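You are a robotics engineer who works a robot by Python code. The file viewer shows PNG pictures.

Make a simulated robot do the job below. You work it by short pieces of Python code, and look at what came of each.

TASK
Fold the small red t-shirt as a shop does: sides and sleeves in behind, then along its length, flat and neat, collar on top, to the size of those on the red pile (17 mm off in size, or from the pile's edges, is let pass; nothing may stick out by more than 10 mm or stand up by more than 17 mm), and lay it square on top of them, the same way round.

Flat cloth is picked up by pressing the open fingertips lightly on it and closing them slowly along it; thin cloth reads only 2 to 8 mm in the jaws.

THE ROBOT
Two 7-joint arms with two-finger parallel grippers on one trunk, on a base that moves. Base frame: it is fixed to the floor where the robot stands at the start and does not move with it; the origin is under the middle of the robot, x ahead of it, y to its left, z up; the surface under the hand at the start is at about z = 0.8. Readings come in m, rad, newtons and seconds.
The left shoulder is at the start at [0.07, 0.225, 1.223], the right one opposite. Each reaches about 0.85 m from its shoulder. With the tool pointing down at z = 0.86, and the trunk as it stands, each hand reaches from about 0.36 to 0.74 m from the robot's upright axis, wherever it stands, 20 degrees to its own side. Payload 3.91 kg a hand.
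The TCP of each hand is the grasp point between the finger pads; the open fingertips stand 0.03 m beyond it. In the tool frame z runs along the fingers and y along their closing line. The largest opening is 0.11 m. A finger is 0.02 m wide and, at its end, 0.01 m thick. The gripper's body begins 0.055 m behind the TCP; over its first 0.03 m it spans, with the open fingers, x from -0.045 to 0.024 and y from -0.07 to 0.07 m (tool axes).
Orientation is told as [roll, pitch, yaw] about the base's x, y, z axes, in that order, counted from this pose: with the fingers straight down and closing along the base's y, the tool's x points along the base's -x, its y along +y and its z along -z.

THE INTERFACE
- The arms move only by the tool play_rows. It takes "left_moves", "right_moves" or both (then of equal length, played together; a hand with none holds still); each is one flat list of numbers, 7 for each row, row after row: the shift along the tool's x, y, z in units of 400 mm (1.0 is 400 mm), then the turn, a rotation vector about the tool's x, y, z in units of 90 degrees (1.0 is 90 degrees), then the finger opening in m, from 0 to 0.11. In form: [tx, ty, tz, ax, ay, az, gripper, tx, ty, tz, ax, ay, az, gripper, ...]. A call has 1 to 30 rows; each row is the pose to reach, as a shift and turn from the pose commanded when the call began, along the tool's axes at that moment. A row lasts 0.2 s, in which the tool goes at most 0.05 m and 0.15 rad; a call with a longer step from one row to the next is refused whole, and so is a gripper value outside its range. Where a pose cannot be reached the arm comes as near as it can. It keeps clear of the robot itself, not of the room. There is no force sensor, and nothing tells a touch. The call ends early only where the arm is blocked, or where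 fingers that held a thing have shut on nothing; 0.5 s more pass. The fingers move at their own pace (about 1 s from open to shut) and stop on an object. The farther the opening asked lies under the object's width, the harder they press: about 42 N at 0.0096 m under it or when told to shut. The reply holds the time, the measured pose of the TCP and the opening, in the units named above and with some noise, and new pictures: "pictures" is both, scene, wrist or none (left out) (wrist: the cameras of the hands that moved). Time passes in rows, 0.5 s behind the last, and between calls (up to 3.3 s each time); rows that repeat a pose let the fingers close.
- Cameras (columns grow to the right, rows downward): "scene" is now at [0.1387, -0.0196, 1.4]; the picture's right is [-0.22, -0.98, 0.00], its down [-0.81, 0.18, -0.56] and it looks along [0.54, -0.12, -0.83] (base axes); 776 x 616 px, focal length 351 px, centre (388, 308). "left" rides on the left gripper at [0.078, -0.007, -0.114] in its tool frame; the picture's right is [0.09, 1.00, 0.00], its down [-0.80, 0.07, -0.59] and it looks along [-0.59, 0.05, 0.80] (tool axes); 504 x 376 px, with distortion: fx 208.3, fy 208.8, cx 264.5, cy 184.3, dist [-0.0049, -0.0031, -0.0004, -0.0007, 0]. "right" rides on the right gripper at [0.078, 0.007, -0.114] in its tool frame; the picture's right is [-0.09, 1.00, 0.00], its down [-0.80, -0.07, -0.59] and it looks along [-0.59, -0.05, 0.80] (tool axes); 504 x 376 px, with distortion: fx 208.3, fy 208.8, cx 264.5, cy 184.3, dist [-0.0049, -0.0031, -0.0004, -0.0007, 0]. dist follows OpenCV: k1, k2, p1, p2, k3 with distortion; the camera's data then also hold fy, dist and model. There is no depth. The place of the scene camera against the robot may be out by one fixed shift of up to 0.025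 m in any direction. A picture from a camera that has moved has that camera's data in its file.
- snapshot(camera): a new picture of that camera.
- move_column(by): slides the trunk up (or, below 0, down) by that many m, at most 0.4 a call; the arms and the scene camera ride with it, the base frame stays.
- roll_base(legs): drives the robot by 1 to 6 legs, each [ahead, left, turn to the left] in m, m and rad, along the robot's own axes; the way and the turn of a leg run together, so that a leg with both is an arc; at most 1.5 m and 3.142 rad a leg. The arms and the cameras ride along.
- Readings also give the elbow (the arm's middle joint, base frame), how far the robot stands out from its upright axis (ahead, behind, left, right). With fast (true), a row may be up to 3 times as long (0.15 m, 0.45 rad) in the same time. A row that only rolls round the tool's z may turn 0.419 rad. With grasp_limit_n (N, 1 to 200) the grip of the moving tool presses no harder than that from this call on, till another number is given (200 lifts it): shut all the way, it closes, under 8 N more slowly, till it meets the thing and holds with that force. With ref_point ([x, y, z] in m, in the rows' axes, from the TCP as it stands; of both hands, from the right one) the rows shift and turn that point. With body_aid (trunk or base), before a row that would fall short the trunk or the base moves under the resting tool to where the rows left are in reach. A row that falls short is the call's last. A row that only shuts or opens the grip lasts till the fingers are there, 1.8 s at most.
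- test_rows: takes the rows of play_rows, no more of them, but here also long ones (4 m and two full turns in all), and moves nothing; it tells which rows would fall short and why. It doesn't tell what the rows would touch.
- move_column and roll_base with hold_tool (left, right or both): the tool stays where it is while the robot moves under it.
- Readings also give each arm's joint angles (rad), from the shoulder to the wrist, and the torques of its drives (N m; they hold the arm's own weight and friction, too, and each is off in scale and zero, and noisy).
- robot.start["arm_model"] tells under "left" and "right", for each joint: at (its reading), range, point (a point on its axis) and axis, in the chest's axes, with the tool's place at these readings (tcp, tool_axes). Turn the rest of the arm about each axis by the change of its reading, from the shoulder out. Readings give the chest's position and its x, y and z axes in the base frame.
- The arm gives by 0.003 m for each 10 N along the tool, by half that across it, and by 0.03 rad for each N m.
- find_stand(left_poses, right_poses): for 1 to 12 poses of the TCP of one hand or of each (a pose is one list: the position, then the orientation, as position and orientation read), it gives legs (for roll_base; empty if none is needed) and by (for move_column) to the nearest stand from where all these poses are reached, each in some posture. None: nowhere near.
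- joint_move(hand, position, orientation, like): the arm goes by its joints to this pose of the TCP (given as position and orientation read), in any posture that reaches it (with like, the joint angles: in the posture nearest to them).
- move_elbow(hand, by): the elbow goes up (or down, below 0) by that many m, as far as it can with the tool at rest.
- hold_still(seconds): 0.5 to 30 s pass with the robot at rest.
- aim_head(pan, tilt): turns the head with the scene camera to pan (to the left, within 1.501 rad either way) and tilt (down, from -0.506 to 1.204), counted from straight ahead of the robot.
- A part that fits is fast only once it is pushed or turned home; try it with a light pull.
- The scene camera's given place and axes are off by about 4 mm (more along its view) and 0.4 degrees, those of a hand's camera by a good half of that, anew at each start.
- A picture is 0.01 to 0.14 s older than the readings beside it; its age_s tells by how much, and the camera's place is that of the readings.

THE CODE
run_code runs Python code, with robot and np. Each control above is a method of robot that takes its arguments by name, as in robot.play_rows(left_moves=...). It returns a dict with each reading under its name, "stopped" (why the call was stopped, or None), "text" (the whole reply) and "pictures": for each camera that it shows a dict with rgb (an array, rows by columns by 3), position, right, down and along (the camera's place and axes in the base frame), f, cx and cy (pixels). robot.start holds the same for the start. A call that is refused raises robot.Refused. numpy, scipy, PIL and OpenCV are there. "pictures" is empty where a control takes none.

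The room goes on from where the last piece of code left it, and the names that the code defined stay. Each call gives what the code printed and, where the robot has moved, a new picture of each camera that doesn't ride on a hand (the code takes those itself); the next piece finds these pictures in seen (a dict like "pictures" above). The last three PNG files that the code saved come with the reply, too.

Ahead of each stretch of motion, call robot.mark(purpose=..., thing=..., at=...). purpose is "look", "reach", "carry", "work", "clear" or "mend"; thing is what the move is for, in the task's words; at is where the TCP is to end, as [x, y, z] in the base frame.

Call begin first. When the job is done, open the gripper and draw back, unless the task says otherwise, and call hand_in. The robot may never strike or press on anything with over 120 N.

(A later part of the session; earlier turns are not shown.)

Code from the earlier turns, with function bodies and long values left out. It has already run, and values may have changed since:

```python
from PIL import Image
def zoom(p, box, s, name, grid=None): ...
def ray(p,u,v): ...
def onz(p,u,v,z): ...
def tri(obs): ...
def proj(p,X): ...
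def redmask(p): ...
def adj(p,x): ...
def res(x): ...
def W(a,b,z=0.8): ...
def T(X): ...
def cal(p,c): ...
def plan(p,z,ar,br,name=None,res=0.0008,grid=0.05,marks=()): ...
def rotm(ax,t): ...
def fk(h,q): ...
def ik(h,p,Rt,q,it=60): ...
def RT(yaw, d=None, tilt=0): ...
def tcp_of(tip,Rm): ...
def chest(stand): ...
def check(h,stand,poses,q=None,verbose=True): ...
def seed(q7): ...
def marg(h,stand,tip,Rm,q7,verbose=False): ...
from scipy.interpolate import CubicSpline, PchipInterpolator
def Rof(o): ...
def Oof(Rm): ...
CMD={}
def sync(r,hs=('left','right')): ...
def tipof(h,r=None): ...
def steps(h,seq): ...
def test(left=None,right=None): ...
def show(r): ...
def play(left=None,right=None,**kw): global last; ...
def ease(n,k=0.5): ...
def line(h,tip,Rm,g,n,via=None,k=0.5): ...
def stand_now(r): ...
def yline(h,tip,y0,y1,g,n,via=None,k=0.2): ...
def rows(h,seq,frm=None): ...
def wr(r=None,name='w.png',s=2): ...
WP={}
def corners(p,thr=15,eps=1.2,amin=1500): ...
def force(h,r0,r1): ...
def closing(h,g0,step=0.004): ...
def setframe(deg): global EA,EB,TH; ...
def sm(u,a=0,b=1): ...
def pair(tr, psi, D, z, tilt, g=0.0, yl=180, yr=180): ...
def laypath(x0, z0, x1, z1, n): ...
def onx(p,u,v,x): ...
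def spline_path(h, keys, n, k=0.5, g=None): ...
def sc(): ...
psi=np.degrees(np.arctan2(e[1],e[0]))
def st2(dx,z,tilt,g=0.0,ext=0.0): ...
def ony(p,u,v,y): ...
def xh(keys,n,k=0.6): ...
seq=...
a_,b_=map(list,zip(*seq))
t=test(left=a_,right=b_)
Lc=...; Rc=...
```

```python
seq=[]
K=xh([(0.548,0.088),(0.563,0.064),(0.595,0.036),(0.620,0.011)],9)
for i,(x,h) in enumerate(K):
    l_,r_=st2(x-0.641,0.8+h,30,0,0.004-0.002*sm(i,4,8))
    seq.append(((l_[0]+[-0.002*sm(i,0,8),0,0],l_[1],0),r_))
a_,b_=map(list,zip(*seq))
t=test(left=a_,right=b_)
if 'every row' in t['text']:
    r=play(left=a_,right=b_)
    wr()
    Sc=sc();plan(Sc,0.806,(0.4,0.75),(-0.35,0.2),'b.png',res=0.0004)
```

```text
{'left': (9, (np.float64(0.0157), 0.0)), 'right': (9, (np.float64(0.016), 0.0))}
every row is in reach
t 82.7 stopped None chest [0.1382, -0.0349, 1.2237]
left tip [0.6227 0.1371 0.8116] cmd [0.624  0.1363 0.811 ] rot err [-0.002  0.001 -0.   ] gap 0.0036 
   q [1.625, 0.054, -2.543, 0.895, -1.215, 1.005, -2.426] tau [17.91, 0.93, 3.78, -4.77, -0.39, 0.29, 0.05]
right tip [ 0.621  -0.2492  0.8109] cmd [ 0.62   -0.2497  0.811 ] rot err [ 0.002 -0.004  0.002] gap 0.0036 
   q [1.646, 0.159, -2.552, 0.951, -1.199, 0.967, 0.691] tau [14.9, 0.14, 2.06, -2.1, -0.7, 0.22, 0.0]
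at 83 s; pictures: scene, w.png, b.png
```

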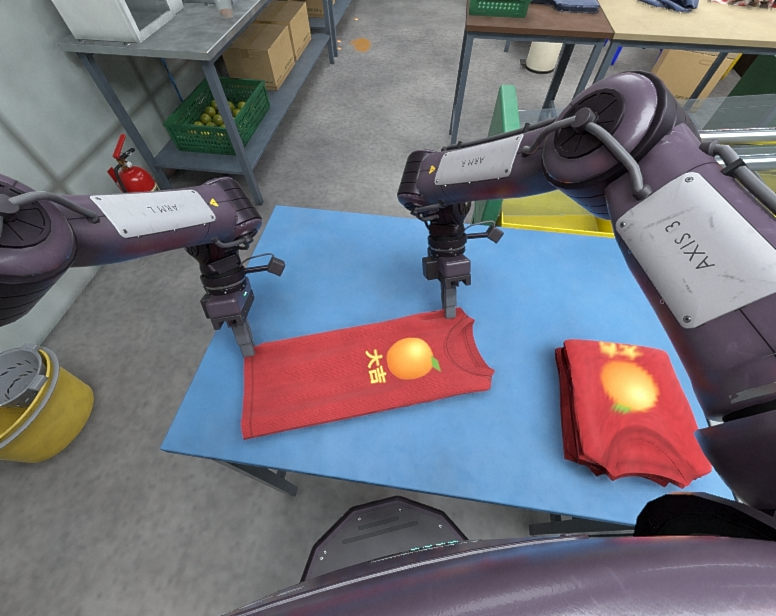

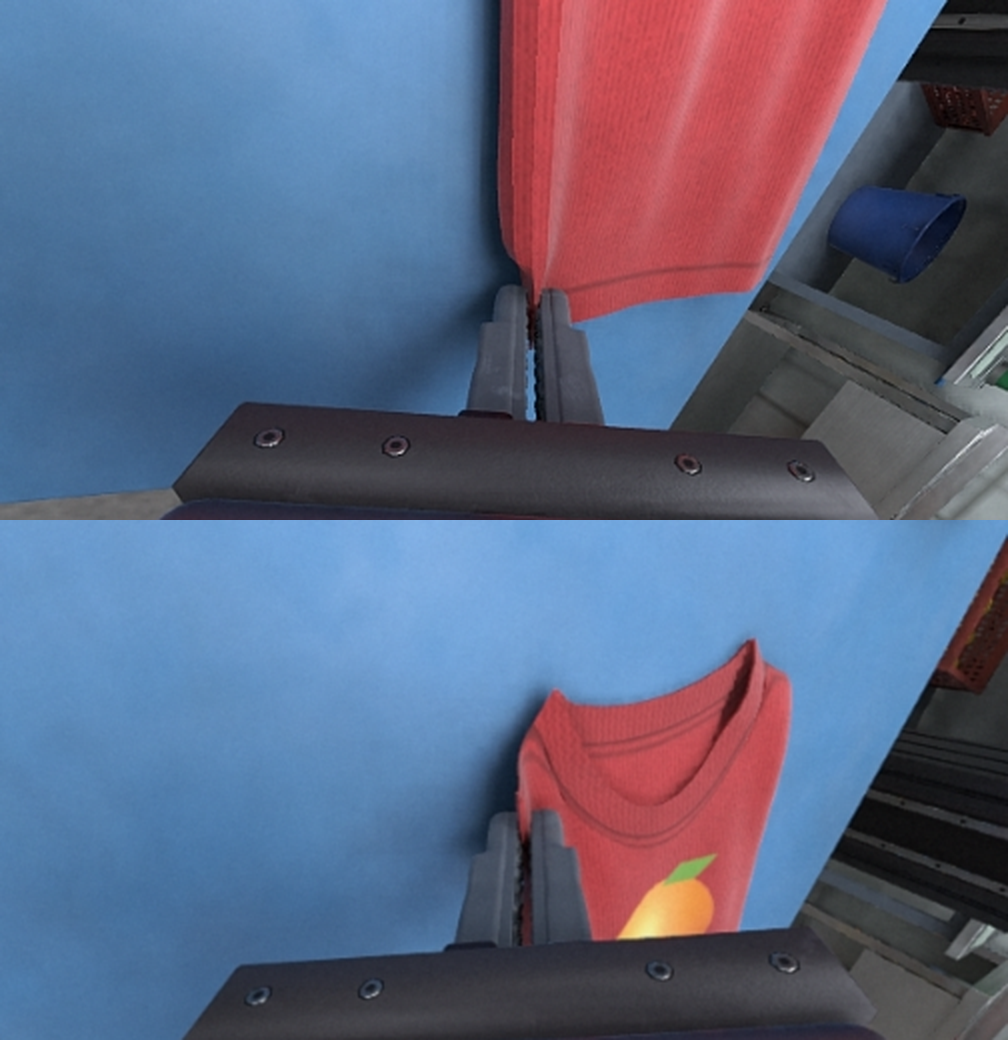

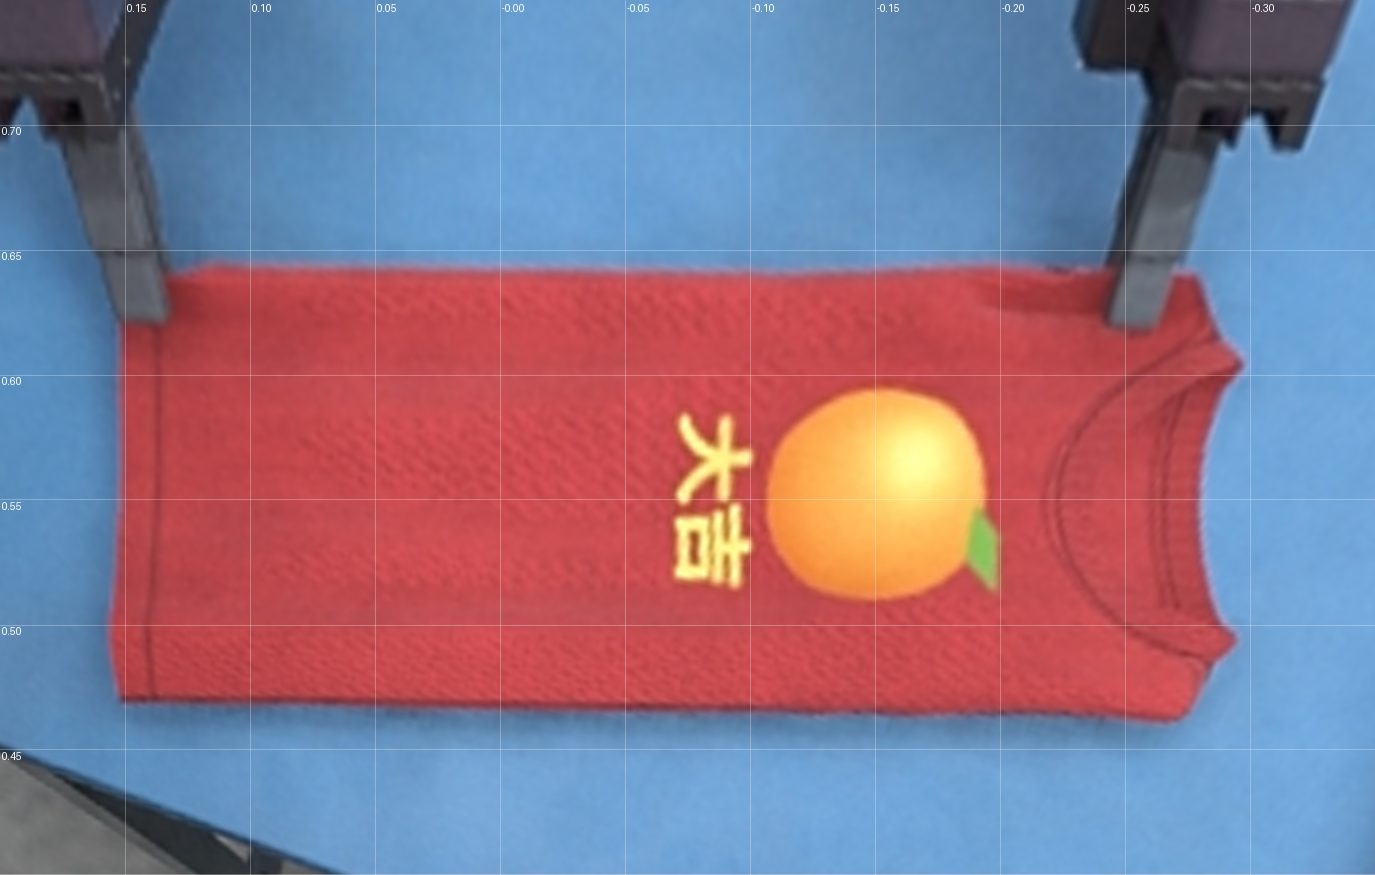

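```python
setframe(-20.5)
def b2t(x,y,z=0.8): return tuple(T(np.array([x,y,z])))
pl=b2t(0.485,-0.064,0.803);pr=b2t(0.62,-0.064,0.803)
pl2=b2t(0.50,-0.25,1.01);pr2=b2t(0.635,-0.25,1.01)
print(pl,pr)
for z in(1.223,1.30):
  for phi in(20.5,10,30):
    for a0,b0 in((0.137,0.015),(0.137,-0.05),(0.137,-0.10),(0.15,-0.15),(0.15,-0.18)):
        st=(a0,b0,phi,z)
        print(st,marg('left',st,pl,RT(20.5),2.7),marg('right',st,pr,RT(200.5),-0.5),'| top',marg('left',st,pl2,RT(0),2.7),marg('right',st,pr2,RT(180),-0.5))
print('place')
for z in(1.223,1.30):
  for phi in(0,-8,-15):
    for a0,b0 in((0.14,-0.19),(0.16,-0.17),(0.16,-0.2)):
        st=(a0,b0,phi,z)
        print(st,[ (marg('left',st,(a,-0.235,zz),RT(-90,0,tl),1.3),marg('right',st,(a,-0.371,zz),RT(90,0,tl),1.0)) for a,zz,tl in((0.37,1.04,15),(0.61,0.872,25),(0.61,0.872,30))])
```

```text
(np.float64(0.4766992841860787), np.float64(0.10990355979894427), np.float64(0.803)) (np.float64(0.6031500297346124), np.float64(0.15718155626897234), np.float64(0.803))
(0.137, 0.015, 20.5, 1.223)   X0.01  0.29(j5) | top   X0.04  0.17(j5)
(0.137, -0.05, 20.5, 1.223) 0.00(j7) 0.27(j5) | top 0.12(j5) 0.21(j5)
(0.137, -0.1, 20.5, 1.223) 0.11(j7) 0.16(j2) | top 0.14(j5) 0.23(j5)
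(0.15, -0.15, 20.5, 1.223) 0.17(j5)   X0.06  | top 0.16(j5) 0.25(j5)
(0.15, -0.18, 20.5, 1.223) 0.20(j5)   X0.12  | top 0.18(j5) 0.24(j5)
(0.137, 0.015, 10, 1.223)   X0.03  0.27(j5) | top 0.00(j7) 0.23(j5)
(0.137, -0.05, 10, 1.223)   X0.01  0.06(j2) | top 0.00(j7) 0.25(j5)
(0.137, -0.1, 10, 1.223) 0.05(j7)   X0.07  | top 0.06(j7) 0.25(j5)
(0.15, -0.15, 10, 1.223) 0.16(j5)   X0.20  | top 0.07(j7) 0.25(j5)
(0.15, -0.18, 10, 1.223) 0.20(j5)   X0.25  | top 0.11(j7) 0.13(j2)
(0.137, 0.015, 30, 1.223) 0.00(j7) 0.29(j5) | top   X0.13  0.10(j5)
(0.137, -0.05, 30, 1.223) 0.10(j5) 0.29(j5) | top   X0.04  0.16(j5)
(0.137, -0.1, 30, 1.223) 0.15(j5) 0.27(j5) | top 0.07(j2) 0.19(j5)
(0.15, -0.15, 30, 1.223) 0.19(j5) 0.24(j5) | top 0.19(j5) 0.22(j5)
(0.15, -0.18, 30, 1.223) 0.21(j5) 0.07(j2) | top 0.21(j5) 0.22(j5)
(0.137, 0.015, 20.5, 1.3) 0.08(j5) 0.32(j5) | top   X0.05  0.21(j5)
(0.137, -0.05, 20.5, 1.3) 0.14(j5) 0.29(j5) | top 0.12(j5) 0.24(j5)
(0.137, -0.1, 20.5, 1.3) 0.18(j5) 0.02(j2) | top 0.15(j5) 0.25(j5)
(0.15, -0.15, 20.5, 1.3) 0.23(j5)   X0.08  | top 0.17(j5) 0.26(j5)
(0.15, -0.18, 20.5, 1.3) 0.26(j5)   X0.16  | top 0.19(j5) 0.25(j5)
(0.137, 0.015, 10, 1.3) 0.00(j7) 0.28(j2) | top 0.00(j5) 0.25(j5)
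(0.137, -0.05, 10, 1.3) 0.11(j5) 0.06(j2) | top 0.05(j7) 0.26(j5)
(0.137, -0.1, 10, 1.3) 0.18(j5)   X0.14  | top 0.08(j7) 0.26(j5)
(0.15, -0.15, 10, 1.3) 0.26(j5)   X0.19  | top 0.09(j7) 0.25(j5)
(0.15, -0.18, 10, 1.3) 0.30(j5)   X0.23  | top 0.13(j7) 0.15(j2)
(0.137, 0.015, 30, 1.3) 0.11(j5) 0.34(j5) | top   X0.15  0.15(j5)
(0.137, -0.05, 30, 1.3) 0.16(j5) 0.32(j5) | top   X0.05  0.19(j5)
(0.137, -0.1, 30, 1.3) 0.20(j5) 0.30(j5) | top 0.06(j2) 0.22(j5)
(0.15, -0.15, 30, 1.3) 0.23(j5) 0.13(j2) | top 0.19(j5) 0.24(j5)
(0.15, -0.18, 30, 1.3) 0.26(j5)   X0.03  | top 0.21(j5) 0.24(j5)
place
(0.14, -0.19, 0, 1.223) [('0.40(j4)', '  X0.02 '), ('0.08(j2)', '0.15(j5)'), ('  X0.01 ', '0.11(j5)')]
(0.16, -0.17, 0, 1.223) [('0.41(j5)', '  X0.05 '), ('0.08(j2)', '0.16(j5)'), ('0.02(j2)', '0.12(j5)')]
(0.16, -0.2, 0, 1.223) [('0.33(j4)', '  X0.04 '), ('0.20(j2)', '0.17(j5)'), ('0.10(j2)', '0.14(j5)')]
(0.14, -0.19, -8, 1.223) [('0.30(j4)', '0.07(j4)'), ('0.23(j5)', '0.14(j5)'), ('0.22(j5)', '0.03(j3)')]
(0.16, -0.17, -8, 1.223) [('0.32(j4)', '  X0.00 '), ('0.25(j5)', '0.15(j5)'), ('0.24(j5)', '0.10(j5)')]
(0.16, -0.2, -8, 1.223) [('0.22(j4)', '0.01(j4)'), ('0.25(j5)', '0.17(j5)'), ('0.23(j5)', '0.12(j5)')]
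(0.14, -0.19, -15, 1.223) [('0.20(j4)', '0.17(j4)'), ('0.24(j5)', '0.06(j3)'), ('0.22(j5)', '  X0.05 ')]
(0.16, -0.17, -15, 1.223) [('0.23(j4)', '0.09(j4)'), ('0.26(j5)', '0.13(j5)'), ('0.25(j5)', '  X0.01 ')]
(0.16, -0.2, -15, 1.223) [('0.13(j4)', '0.11(j4)'), ('0.26(j5)', '0.14(j5)'), ('0.24(j5)', '  X0.01 ')]
(0.14, -0.19, 0, 1.3) [('0.40(j5)', '  X0.01 '), ('0.01(j2)', '0.17(j5)'), ('  X0.05 ', '0.12(j5)')]
(0.16, -0.17, 0, 1.3) [('0.40(j5)', '  X0.04 '), ('0.01(j2)', '0.18(j5)'), ('  X0.02 ', '0.14(j5)')]
(0.16, -0.2, 0, 1.3) [('0.33(j4)', '  X0.04 '), ('0.12(j2)', '0.19(j5)'), ('0.00(j3)', '0.15(j5)')]
(0.14, -0.19, -8, 1.3) [('0.31(j4)', '0.08(j4)'), ('0.22(j5)', '0.14(j5)'), ('0.14(j3)', '  X0.01 ')]
(0.16, -0.17, -8, 1.3) [('0.33(j4)', '0.00(j4)'), ('0.23(j5)', '0.16(j5)'), ('0.20(j2)', '0.10(j5)')]
(0.16, -0.2, -8, 1.3) [('0.23(j4)', '0.02(j4)'), ('0.24(j5)', '0.17(j5)'), ('0.22(j5)', '0.11(j5)')]
(0.14, -0.19, -15, 1.3) [('0.21(j4)', '0.18(j4)'), ('0.24(j5)', '  X0.01 '), ('0.22(j5)', '  X0.08 ')]
(0.16, -0.17, -15, 1.3) [('0.24(j4)', '0.10(j4)'), ('0.26(j5)', '0.12(j5)'), ('0.24(j5)', '  X0.03 ')]
(0.16, -0.2, -15, 1.3) [('0.14(j4)', '0.11(j4)'), ('0.26(j5)', '0.13(j5)'), ('0.24(j5)', '  X0.03 ')]
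at 83 s; pictures: none, as the robot has not moved
```

```python
setframe(0)
y0=psi+180
sq={}
for h,end,yw in(('left',(0.615,0.125,0.885),y0+70),('right',(0.65,-0.19,0.885),y0+30)):
    t0=tipof(h);R0h=CMD[h][1]
    s=[(t0,R0h,0.018)]
    for d,tl in(((0.006,0,0.004),27),((0.015,0,0.012),22),((0.023,0,0.023),17),((0.026,0,0.037),12)):
        s.append((t0+d,RT(y0,psi+90,tl),0.018))
    t1=s[-1][0];n=10
    for i in range(1,n+1):
        u=i/n;via=t1+[0.003,0,0.04]
        s.append(((1-u)**2*t1+2*u*(1-u)*via+u*u*np.array(end),RT(y0+(yw-y0)*u,0,12*max(0,1-2.5*u)+1e-9),0.018 if i<2 else 0.062))
    sq[h]=s
t=test(**sq)
if 'every row' in t['text']:
    robot.mark(purpose="reach",thing="small red t-shirt, middle of its length",at=[0.62,-0.064,0.833])
    r=play(**sq);wr()
    Sc=sc();plan(Sc,0.806,(0.4,0.75),(-0.35,0.2),'b.png',res=0.0004)
```

```text
{'left': (15, (np.float64(0.0147), 0.133)), 'right': (15, (np.float64(0.0147), 0.087))}
every row is in reach
t 87.7 stopped None chest [0.1375, -0.0346, 1.2229]
left tip [0.6135 0.1251 0.8851] cmd [0.615 0.125 0.885] rot err [ 0.003  0.003 -0.002] gap 0.0621 
   q [1.777, 0.616, -1.983, 1.74, -1.258, 0.113, -0.831] tau [14.59, 0.16, 10.74, -0.33, 0.02, -0.02, -0.03]
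right tip [ 0.6496 -0.19    0.8844] cmd [ 0.65  -0.19   0.885] rot err [ 0.001  0.005 -0.006] gap 0.0615 
   q [1.861, 0.501, -2.136, 1.6, -1.138, 0.243, 0.578] tau [13.06, -0.21, 5.34, -0.86, -0.02, -0.02, -0.03]
at 88 s; pictures: scene, w.png, b.png
```

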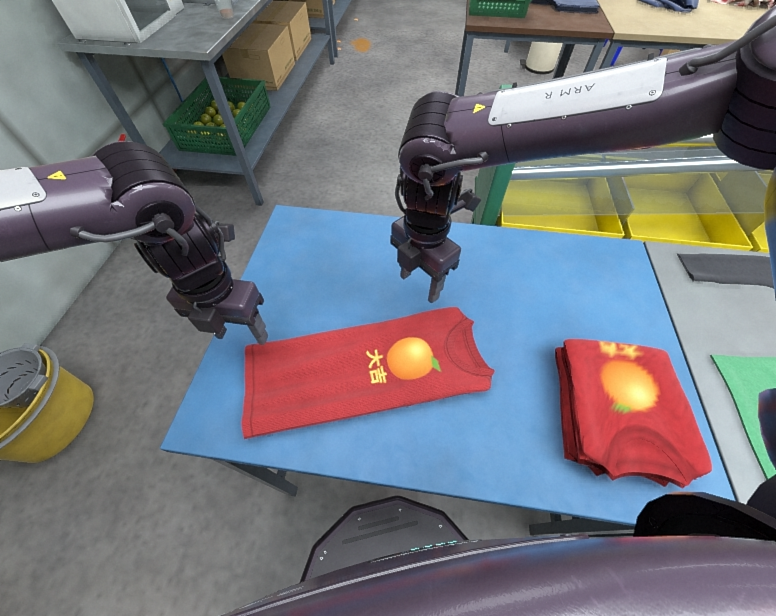

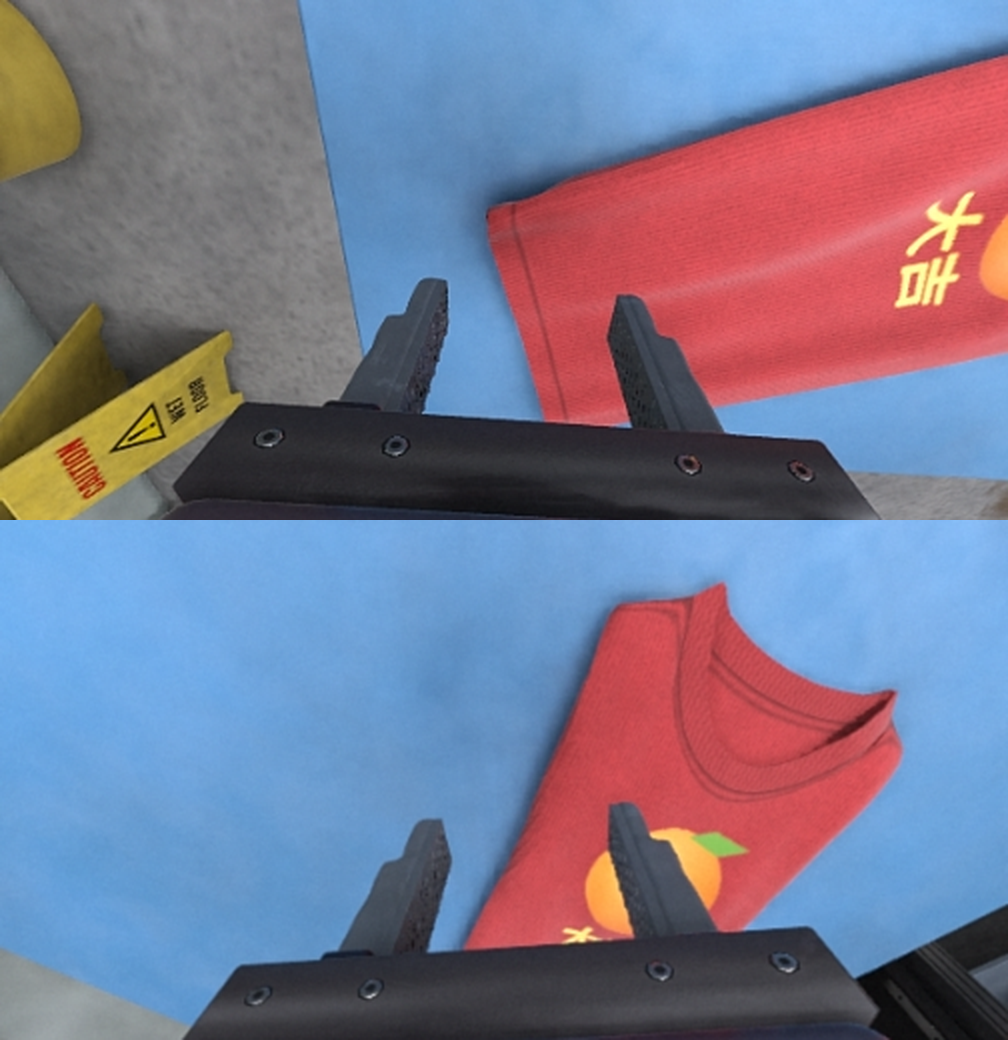

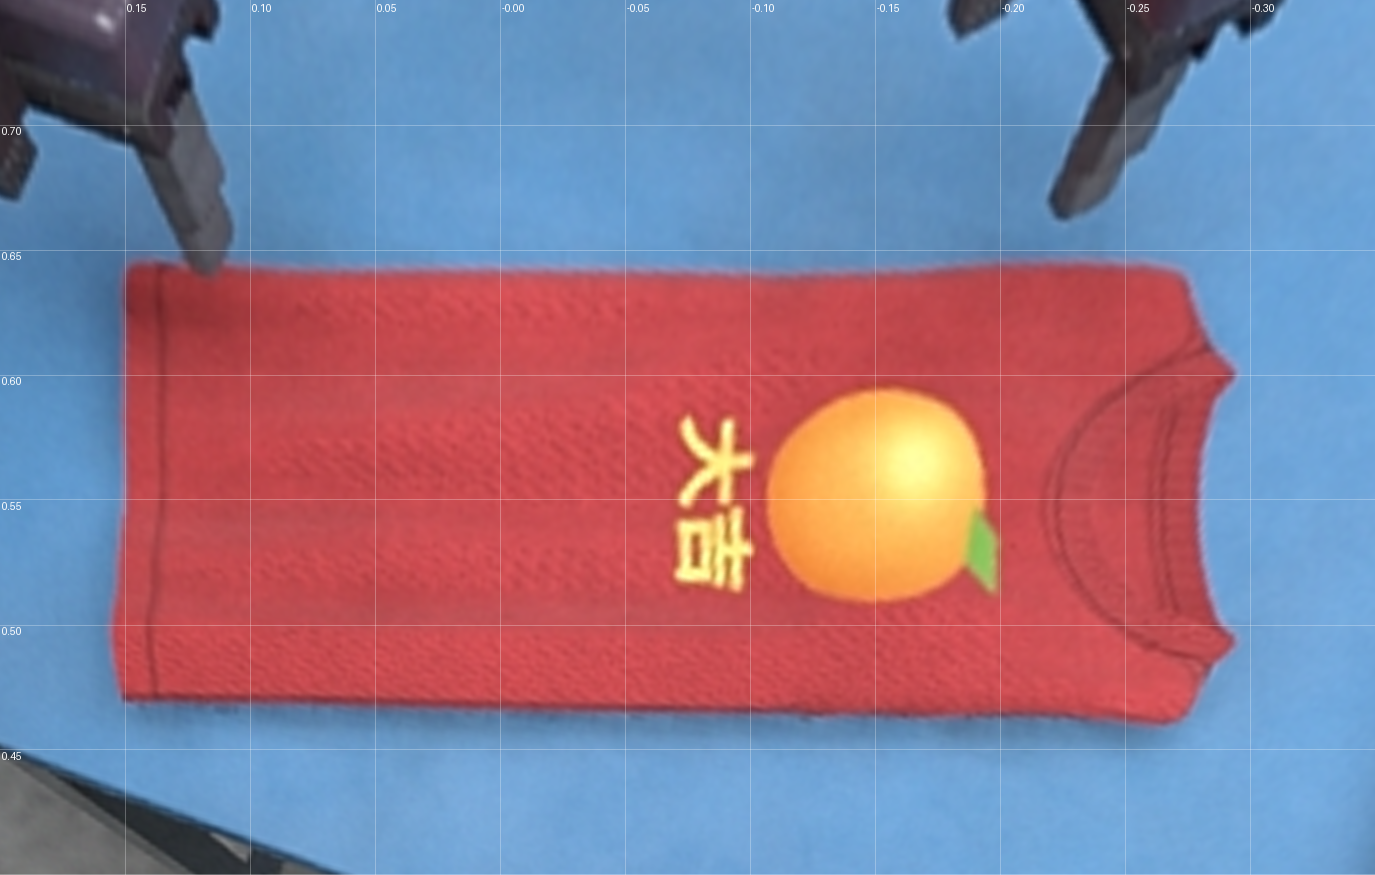

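```python
Rc=cal(WP['right'],'right');Lc=cal(WP['left'],'left')
ims=[plan(p,0.808,(0.44,0.68),(-0.33,0.18),res=0.0004,grid=0.02) for p in(Sc,Lc,Rc)]
im=Image.new('RGB',(ims[0].width,ims[0].height*3))
for i,k in enumerate(ims): im.paste(k,(0,i*k.height))
im.save('a.png')
def feat(p,z,ar,br,res=0.0005):
    a=np.array(plan(p,z,ar,br,res=res,grid=None)).astype(float);return a[...,1]-0.5*a[...,2]
def height(p,q,ar,br,zs):
    c=[]
    for z in zs:
        A=feat(p,z,ar,br);B=feat(q,z,ar,br);A-=A.mean();B-=B.mean();c.append((A*B).sum()/np.sqrt((A*A).sum()*(B*B).sum()))
    return zs[int(np.argmax(c))].round(4),round(max(c),3)
zs=np.arange(0.795,0.83,0.0005)
print('text',height(Sc,Lc,(0.51,0.59),(-0.104,-0.06),zs))
print('leaf',height(Sc,Rc,(0.50,0.545),(-0.21,-0.17),zs))
print('orange far',height(Sc,Rc,(0.575,0.61),(-0.19,-0.12),zs))
```

```text
text (np.float64(0.81), np.float64(0.85))
leaf (np.float64(0.813), np.float64(0.933))
orange far (np.float64(0.8155), np.float64(0.632))
at 88 s; pictures: a.png
```

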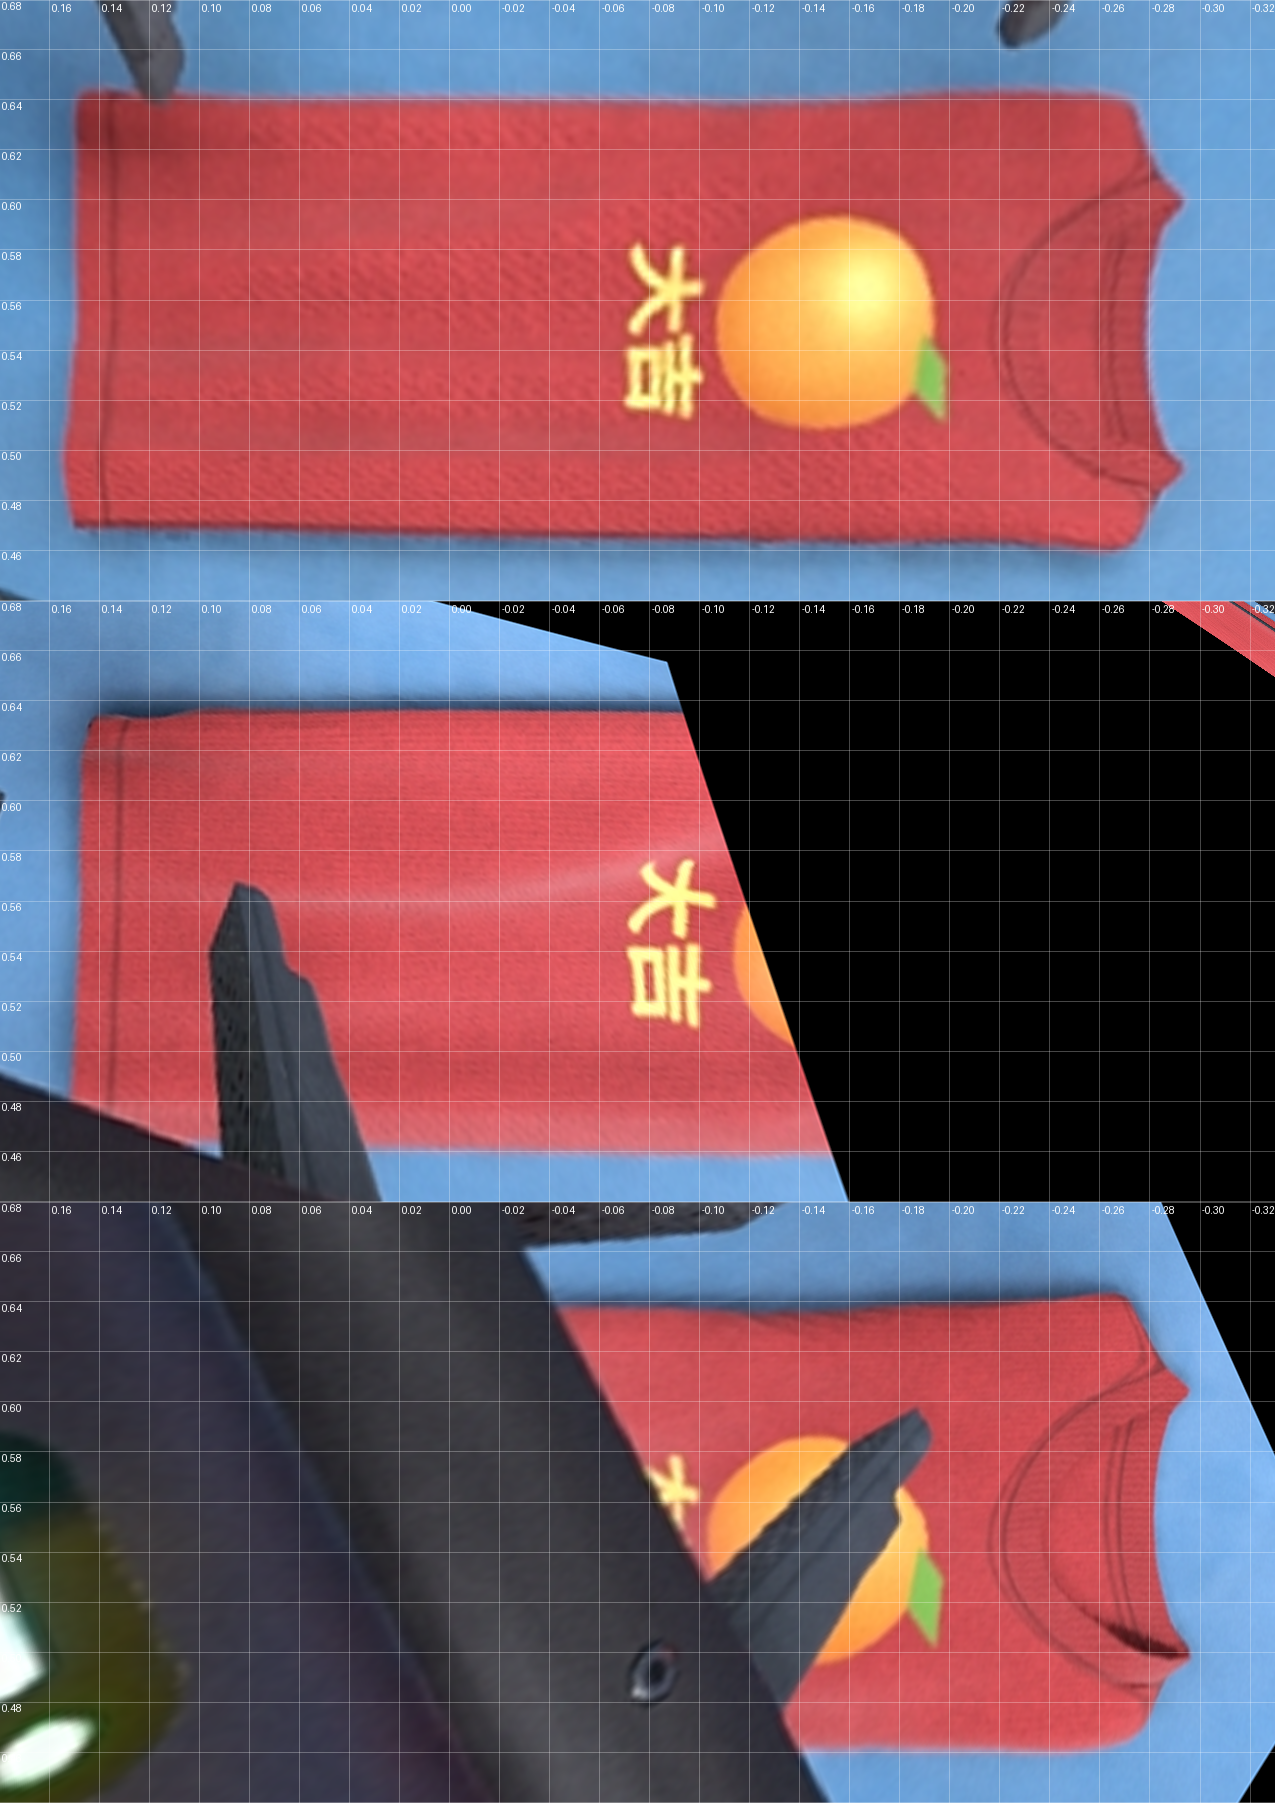

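```python
QL=np.array([0.482,-0.0624]);QR=np.array([0.620,-0.0636]);psi3=-0.5
SH=np.array([-0.035,-0.0937])
n=25;sl=[];sr=[]
tl0=tipof('left');tr0=tipof('right');tl1=np.r_[QL-SH,0.865];tr1=np.r_[QR-SH,0.865]
for i in range(1,n+1):
    u=i/n;v=ease(n,0.1)[i-1]
    sl.append((tl0+(tl1-tl0)*np.array([sm(u,-0.2,0.75)-sm(0,-0.2,0.75)*(1-u),sm(u,0.1,1),sm(u,0,1)]),RT(y0+70+(360+psi3-y0-70)*v),0.062))
    sr.append((tr0+(tr1-tr0)*np.array([sm(u),sm(u,0.2,1),sm(u)])+[0.015*np.sin(np.pi*u),0,0],RT(y0+30+(180+psi3-y0-30)*sm(u,-0.1,0.8)),0.062))
t=test(left=sl,right=sr)
```

```text
{'left': (25, (np.float64(0.0084), 0.148)), 'right': (25, (np.float64(0.0165), 0.07))}
every row is in reach
at 88 s; pictures: scene
```

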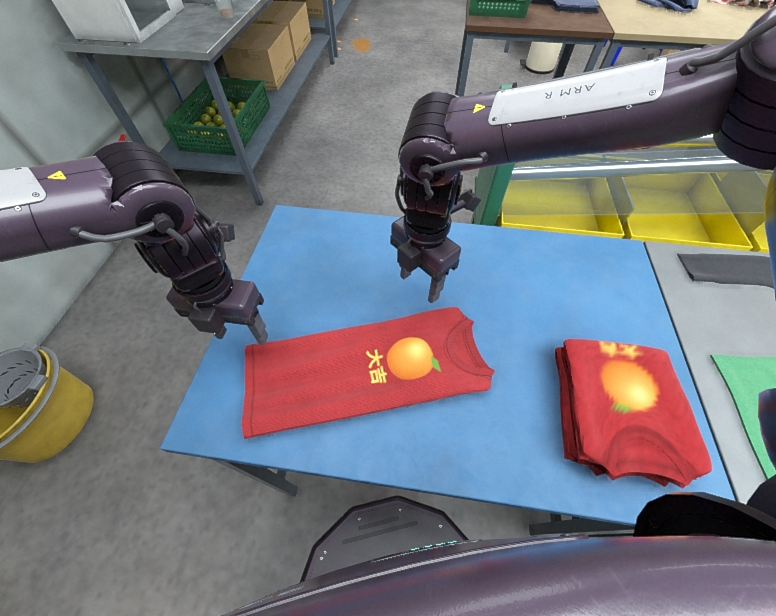

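```python
def st3(c,ps,z,tilt=0,g=0.0,D=0.138,off=(0,0)):
    e=np.array([np.cos(np.radians(ps)),np.sin(np.radians(ps))]);c=np.array(c)+off
    return (np.r_[c-e*D/2,z],RT(ps,ps+90,tilt),g),(np.r_[c+e*D/2,z],RT(ps+180,ps+90,tilt),g)
C3=(QL+QR)/2
for D in(0.13,0.12,0.10,0.06):
    l_,r_=st3(C3,psi3,0.865,D=D,off=-SH)
    print(D);test(left=sl[1::3]+[sl[-1],l_],right=sr[1::3]+[sr[-1],r_])
ex=[st3(C3+d,ps,z,off=-SH) for d,ps,z in(((0,0),psi3,0.803),((0,-0.05),psi3,0.86),((0,-0.1),psi3,0.91),((0,-0.15),psi3,0.96),((0,-0.18),-5,1.01),((0,-0.18),-25,1.06),((0,-0.16),-50,1.08),((-0.02,-0.12),-82,1.08))]
a_,b_=map(list,zip(*ex))
t=test(left=sl[1::3]+[sl[-1]]+a_,right=sr[1::3]+[sr[-1]]+b_)
```

```text
0.13
{'left': (10, (np.float64(0.025), 0.443)), 'right': (10, (np.float64(0.0492), 0.209))}
every row is in reach
0.12
{'left': (10, (np.float64(0.025), 0.443)), 'right': (10, (np.float64(0.0492), 0.209))}
every row is in reach
0.1
{'left': (10, (np.float64(0.025), 0.443)), 'right': (10, (np.float64(0.0492), 0.209))}
left hand would fall short: row 10 (row 10: the arm would meet the other arm; short by 0.011 m and 0.0 rad; another posture of the arm reaches the last pose; with body_aid the robot looks for a place from which the rows are in reach)
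0.06
{'left': (10, (np.float64(0.039), 0.443)), 'right': (10, (np.float64(0.0492), 0.209))}
left hand would fall short: row 10 (row 10: the arm would meet the other arm; short by 0.029 m and 0.0 rad; another posture of the arm reaches the last pose; with body_aid the robot looks for a place from which the rows are in reach)
right hand would fall short: row 10 (row 10: the arm would meet the other arm; short by 0.019 m and 0.0 rad; another posture of the arm reaches the last pose; with body_aid the robot looks for a place from which the rows are in reach)
{'left': (17, (np.float64(0.0758), 0.559)), 'right': (17, (np.float64(0.0758), 0.559))}
left hand would fall short: row 11, 12, 13, 14, 15 (row 11: the arm would meet the other arm; short by 0.031 m and 0.0 rad; another posture of the arm reaches the last pose; with body_aid the robot looks for a place from which the rows are in reach)
at 88 s; pictures: scene
```

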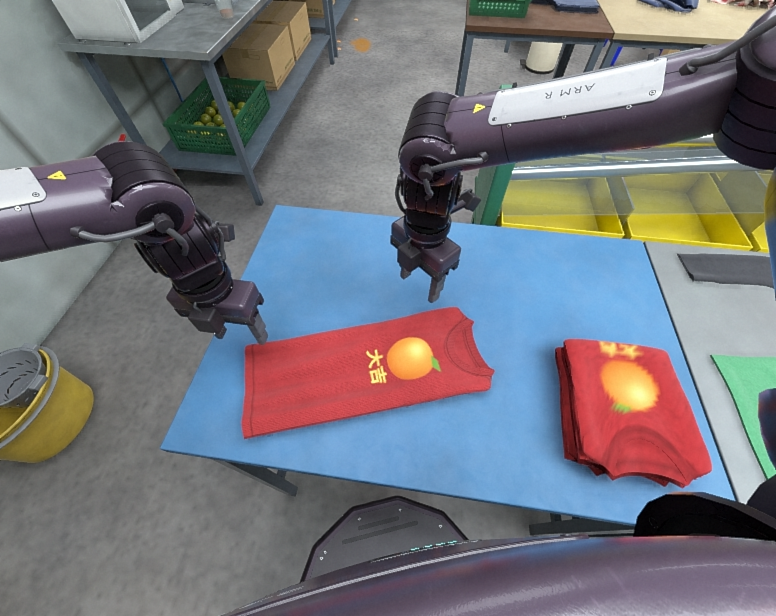

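```python
def tst(ex,pre=True):
    a_,b_=map(list,zip(*ex));return test(left=(sl[3::5]+[sl[-1]] if pre else [])+a_,right=(sr[3::5]+[sr[-1]] if pre else [])+b_)
tst([st3(C3,psi3,0.803,off=-SH)]+[st3(C3+(0,-0.18*u),psi3,0.803+0.2*u,off=-SH) for u in np.arange(1,21)/20])
tst([st3(C3,psi3,0.803,off=-SH)]+[st3(C3+(0,-0.18*u),psi3-40*sm(u,0.2,1.2),0.803+0.2*u,off=-SH) for u in np.arange(1,21)/20])
tst([st3(C3,psi3,0.803,off=-SH)]+[st3(C3,psi3,0.803+0.2*u,off=-SH) for u in np.arange(1,21)/20]);
```

```text
{'left': (27, (np.float64(0.062), 0.737)), 'right': (27, (np.float64(0.0792), 0.332))}
left hand would fall short: row 11, 12, 13, 14, 15, 16, 17, 18, 19, 20, 21, 22, 23, 24, 25, 26, 27 (row 11: the arm would meet the other arm; short by 0.009 m and 0.0 rad; another posture of the arm reaches the last pose; with body_aid the robot looks for a place from which the rows are in reach)
{'left': (27, (np.float64(0.062), 0.737)), 'right': (27, (np.float64(0.0792), 0.332))}
left hand would fall short: row 11, 12, 13, 14, 15 (row 11: the arm would meet the other arm; short by 0.009 m and 0.0 rad; another posture of the arm reaches the last pose; with body_aid the robot looks for a place from which the rows are in reach)
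{'left': (27, (np.float64(0.062), 0.737)), 'right': (27, (np.float64(0.0792), 0.332))}
left hand would fall short: row 15, 16, 17, 18, 19, 20, 21, 22, 23, 24, 25, 26, 27 (row 15: joint 5, 7 at its end (1 is at the shoulder); short by 0.008 m and 0.0 rad; another posture of the arm reaches the last pose; with body_aid the robot looks for a place from which the rows are in reach)
at 88 s; pictures: scene
```

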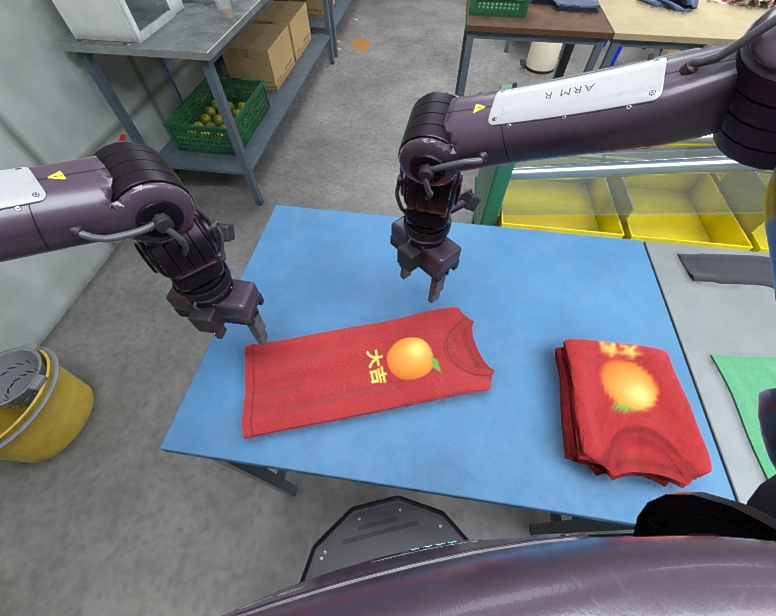

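```python
for lat,rot,pw in((0.10,35,1.3),(0.14,45,1.2),(0.06,25,1.5),(0.08,30,1.8)):
    print(lat,rot,pw)
    tst([st3(C3,psi3,0.803,off=-SH)]+[st3(C3+(0,-lat*u**1.3),psi3-rot*u**pw,0.803+0.21*u,off=-SH) for u in np.arange(1,21)/20])
```

```text
0.1 35 1.3
{'left': (27, (np.float64(0.062), 0.737)), 'right': (27, (np.float64(0.0792), 0.332))}
every row is in reach
0.14 45 1.2
{'left': (27, (np.float64(0.062), 0.737)), 'right': (27, (np.float64(0.0792), 0.332))}
every row is in reach
0.06 25 1.5
{'left': (27, (np.float64(0.062), 0.737)), 'right': (27, (np.float64(0.0792), 0.332))}
every row is in reach
0.08 30 1.8
{'left': (27, (np.float64(0.062), 0.737)), 'right': (27, (np.float64(0.0792), 0.332))}
every row is in reach
at 88 s; pictures: scene
```

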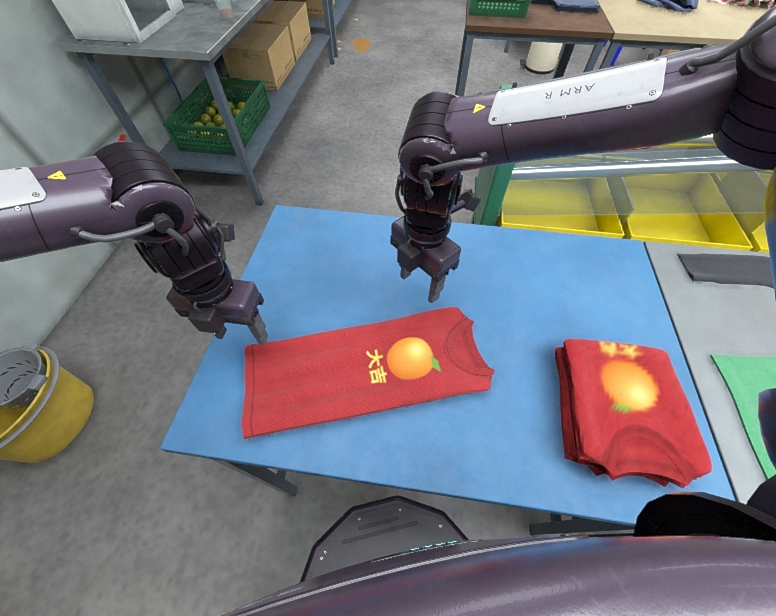

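```python
r=play(left=sl,right=sr)
if not r['stopped']:
    r=robot.roll_base(legs=[[float(SH[0]),float(SH[1]),0.0]]);last=r
    sync(r);show(r);print(r['robot x, y, heading'])
    wr()
    Rc=cal(WP['right'],'right');Lc=cal(WP['left'],'left')
    ims=[plan(p,0.812,(0.44,0.68),(-0.33,0.18),res=0.0004,grid=0.02) for p in(Lc,Rc)]
    im=Image.new('RGB',(ims[0].width,ims[0].height*2))
    for i,k in enumerate(ims): im.paste(k,(0,i*k.height))
    im.save('a.png')
```

```text
t 94.6 stopped None chest [0.1372, -0.0337, 1.2219]
left tip [0.5152 0.0315 0.8652] cmd [0.517  0.0313 0.865 ] rot err [-0.002  0.002 -0.007] gap 0.0621 
   q [1.51, 0.48, -1.712, 1.957, -1.433, -0.115, 3.026] tau [13.24, 0.44, 10.73, 2.42, 0.0, 0.05, 0.05]
right tip [0.6555 0.0299 0.8648] cmd [0.655  0.0301 0.865 ] rot err [-0.003 -0.004 -0.002] gap 0.0615 
   q [1.676, -0.134, -1.995, 1.07, -1.229, 0.29, -0.326] tau [13.86, 0.23, 4.41, -1.27, 0.03, 0.06, -0.06]
t 97.2 stopped None chest [0.1017, -0.1266, 1.2227]
left tip [ 0.4799 -0.0621  0.8656] cmd [ 0.4799 -0.0621  0.8656] rot err [0. 0. 0.] gap 0.0621 
   q [1.494, 0.48, -1.696, 1.953, -1.445, -0.126, 3.023] tau [12.47, 0.84, 10.21, 1.8, 0.09, -0.01, -0.02]
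right tip [ 0.6199 -0.0633  0.8649] cmd [ 0.6199 -0.0633  0.8649] rot err [0. 0. 0.] gap 0.0615 
   q [1.569, -0.106, -1.815, 1.011, -1.358, 0.124, -0.428] tau [13.51, -0.57, 4.69, -0.23, 0.02, 0.04, -0.05]
[0.0929, -0.1287, -0.0]
at 97 s; pictures: scene, w.png, a.png
```

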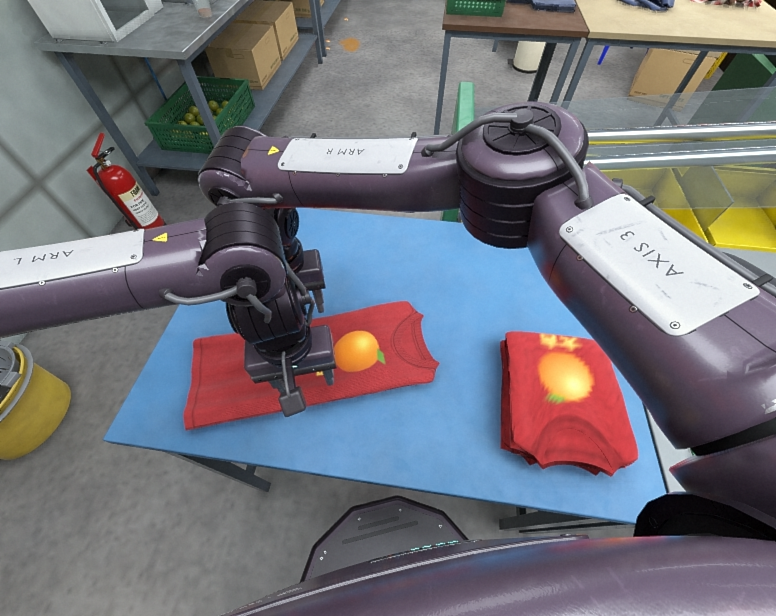

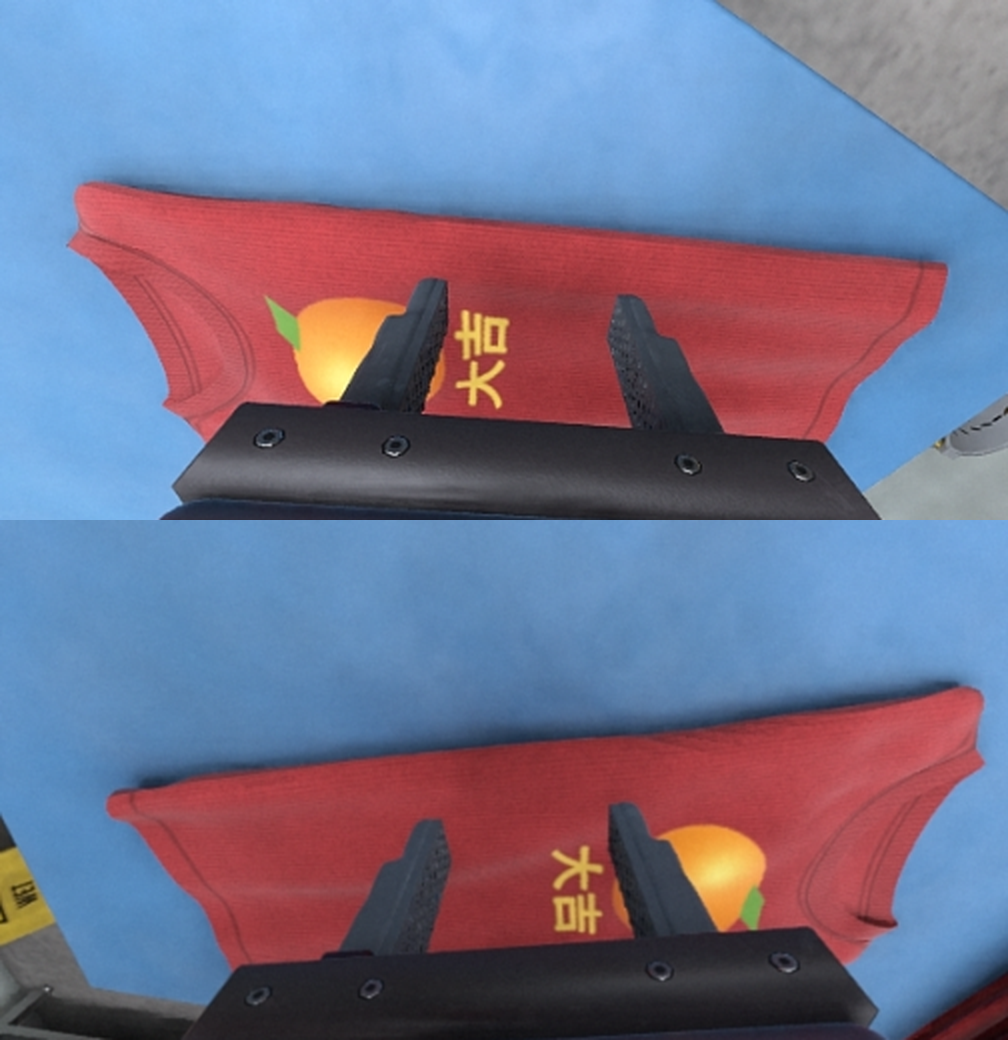

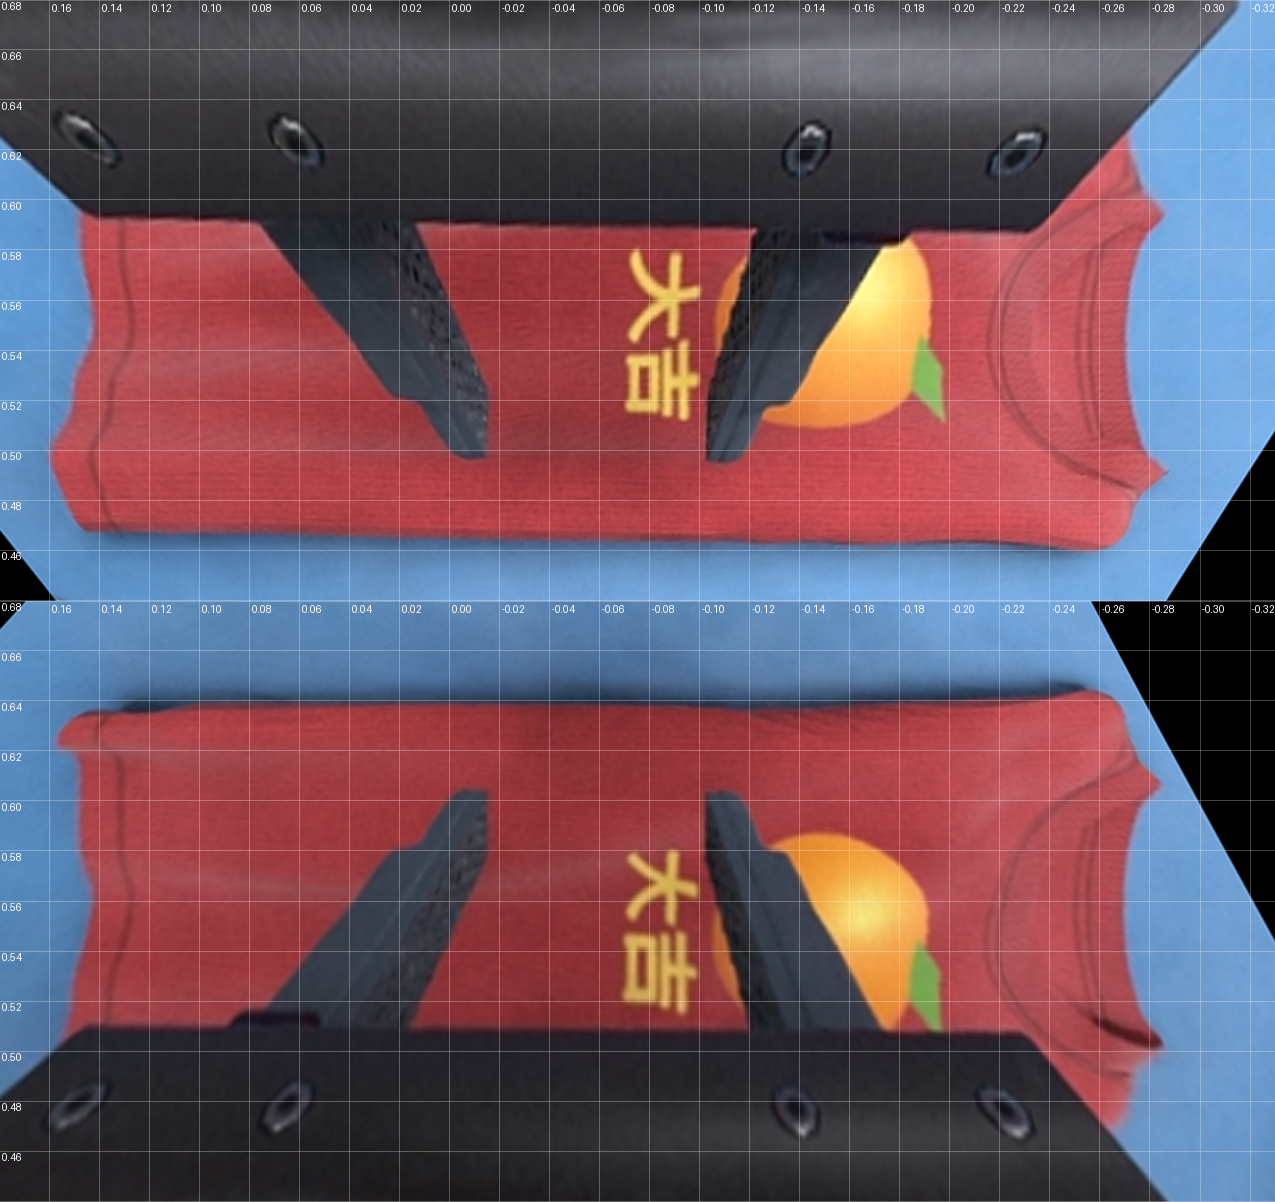

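```python
def st3(c,ps,z,tilt=0,g=0.0,D=0.138,off=(0,0)):
    e=np.array([np.cos(np.radians(ps)),np.sin(np.radians(ps))]);c=np.array(c)+off
    return (np.r_[c-e*D/2,z],RT(ps-1.0,ps+90,tilt),g),(np.r_[c+e*D/2,z],RT(ps+180,ps+90,tilt),g)
r0=last
l_,r_=st3(C3,psi3,0.801,g=0.062)
sl=line('left',l_[0],l_[1],0.062,7,k=1.0);sr=line('right',r_[0],r_[1],0.062,7,k=1.0)
ex=[st3(C3+(0,-0.08*u**1.3),psi3-28*u**1.6,0.803+0.21*u) for u in np.arange(1,21)/20]
a_,b_=map(list,zip(*ex))
t=test(left=sl+a_,right=sr+b_)
if 'every row' in t['text']:
    r=play(left=sl,right=sr)
    print({h:force(h,r0,r) for h in CMD})
    wr()
```

```text
{'left': (27, (np.float64(0.0144), 0.039)), 'right': (27, (np.float64(0.0142), 0.039))}
every row is in reach
t 99.1 stopped None chest [0.1, -0.1262, 1.2225]
left tip [ 0.4819 -0.062   0.8046] cmd [ 0.482  -0.0624  0.801 ] rot err [ 0.002 -0.002  0.   ] gap 0.0621 
   q [1.48, 0.431, -1.887, 1.859, -1.253, -0.183, 2.96] tau [10.7, -0.45, 7.13, 2.29, 0.33, -0.18, 0.01]
right tip [ 0.6197 -0.0632  0.8036] cmd [ 0.62   -0.0636  0.801 ] rot err [-0.    -0.003 -0.002] gap 0.0615 
   q [1.517, -0.168, -2.002, 0.937, -1.189, 0.195, -0.403] tau [12.08, -1.54, 3.32, -0.47, 0.15, 0.08, -0.05]
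{'left': array([-0.4269,  0.9046,  8.0719]), 'right': array([-0.2333, -0.4885,  3.6332])}
at 99 s; pictures: scene, w.png
```

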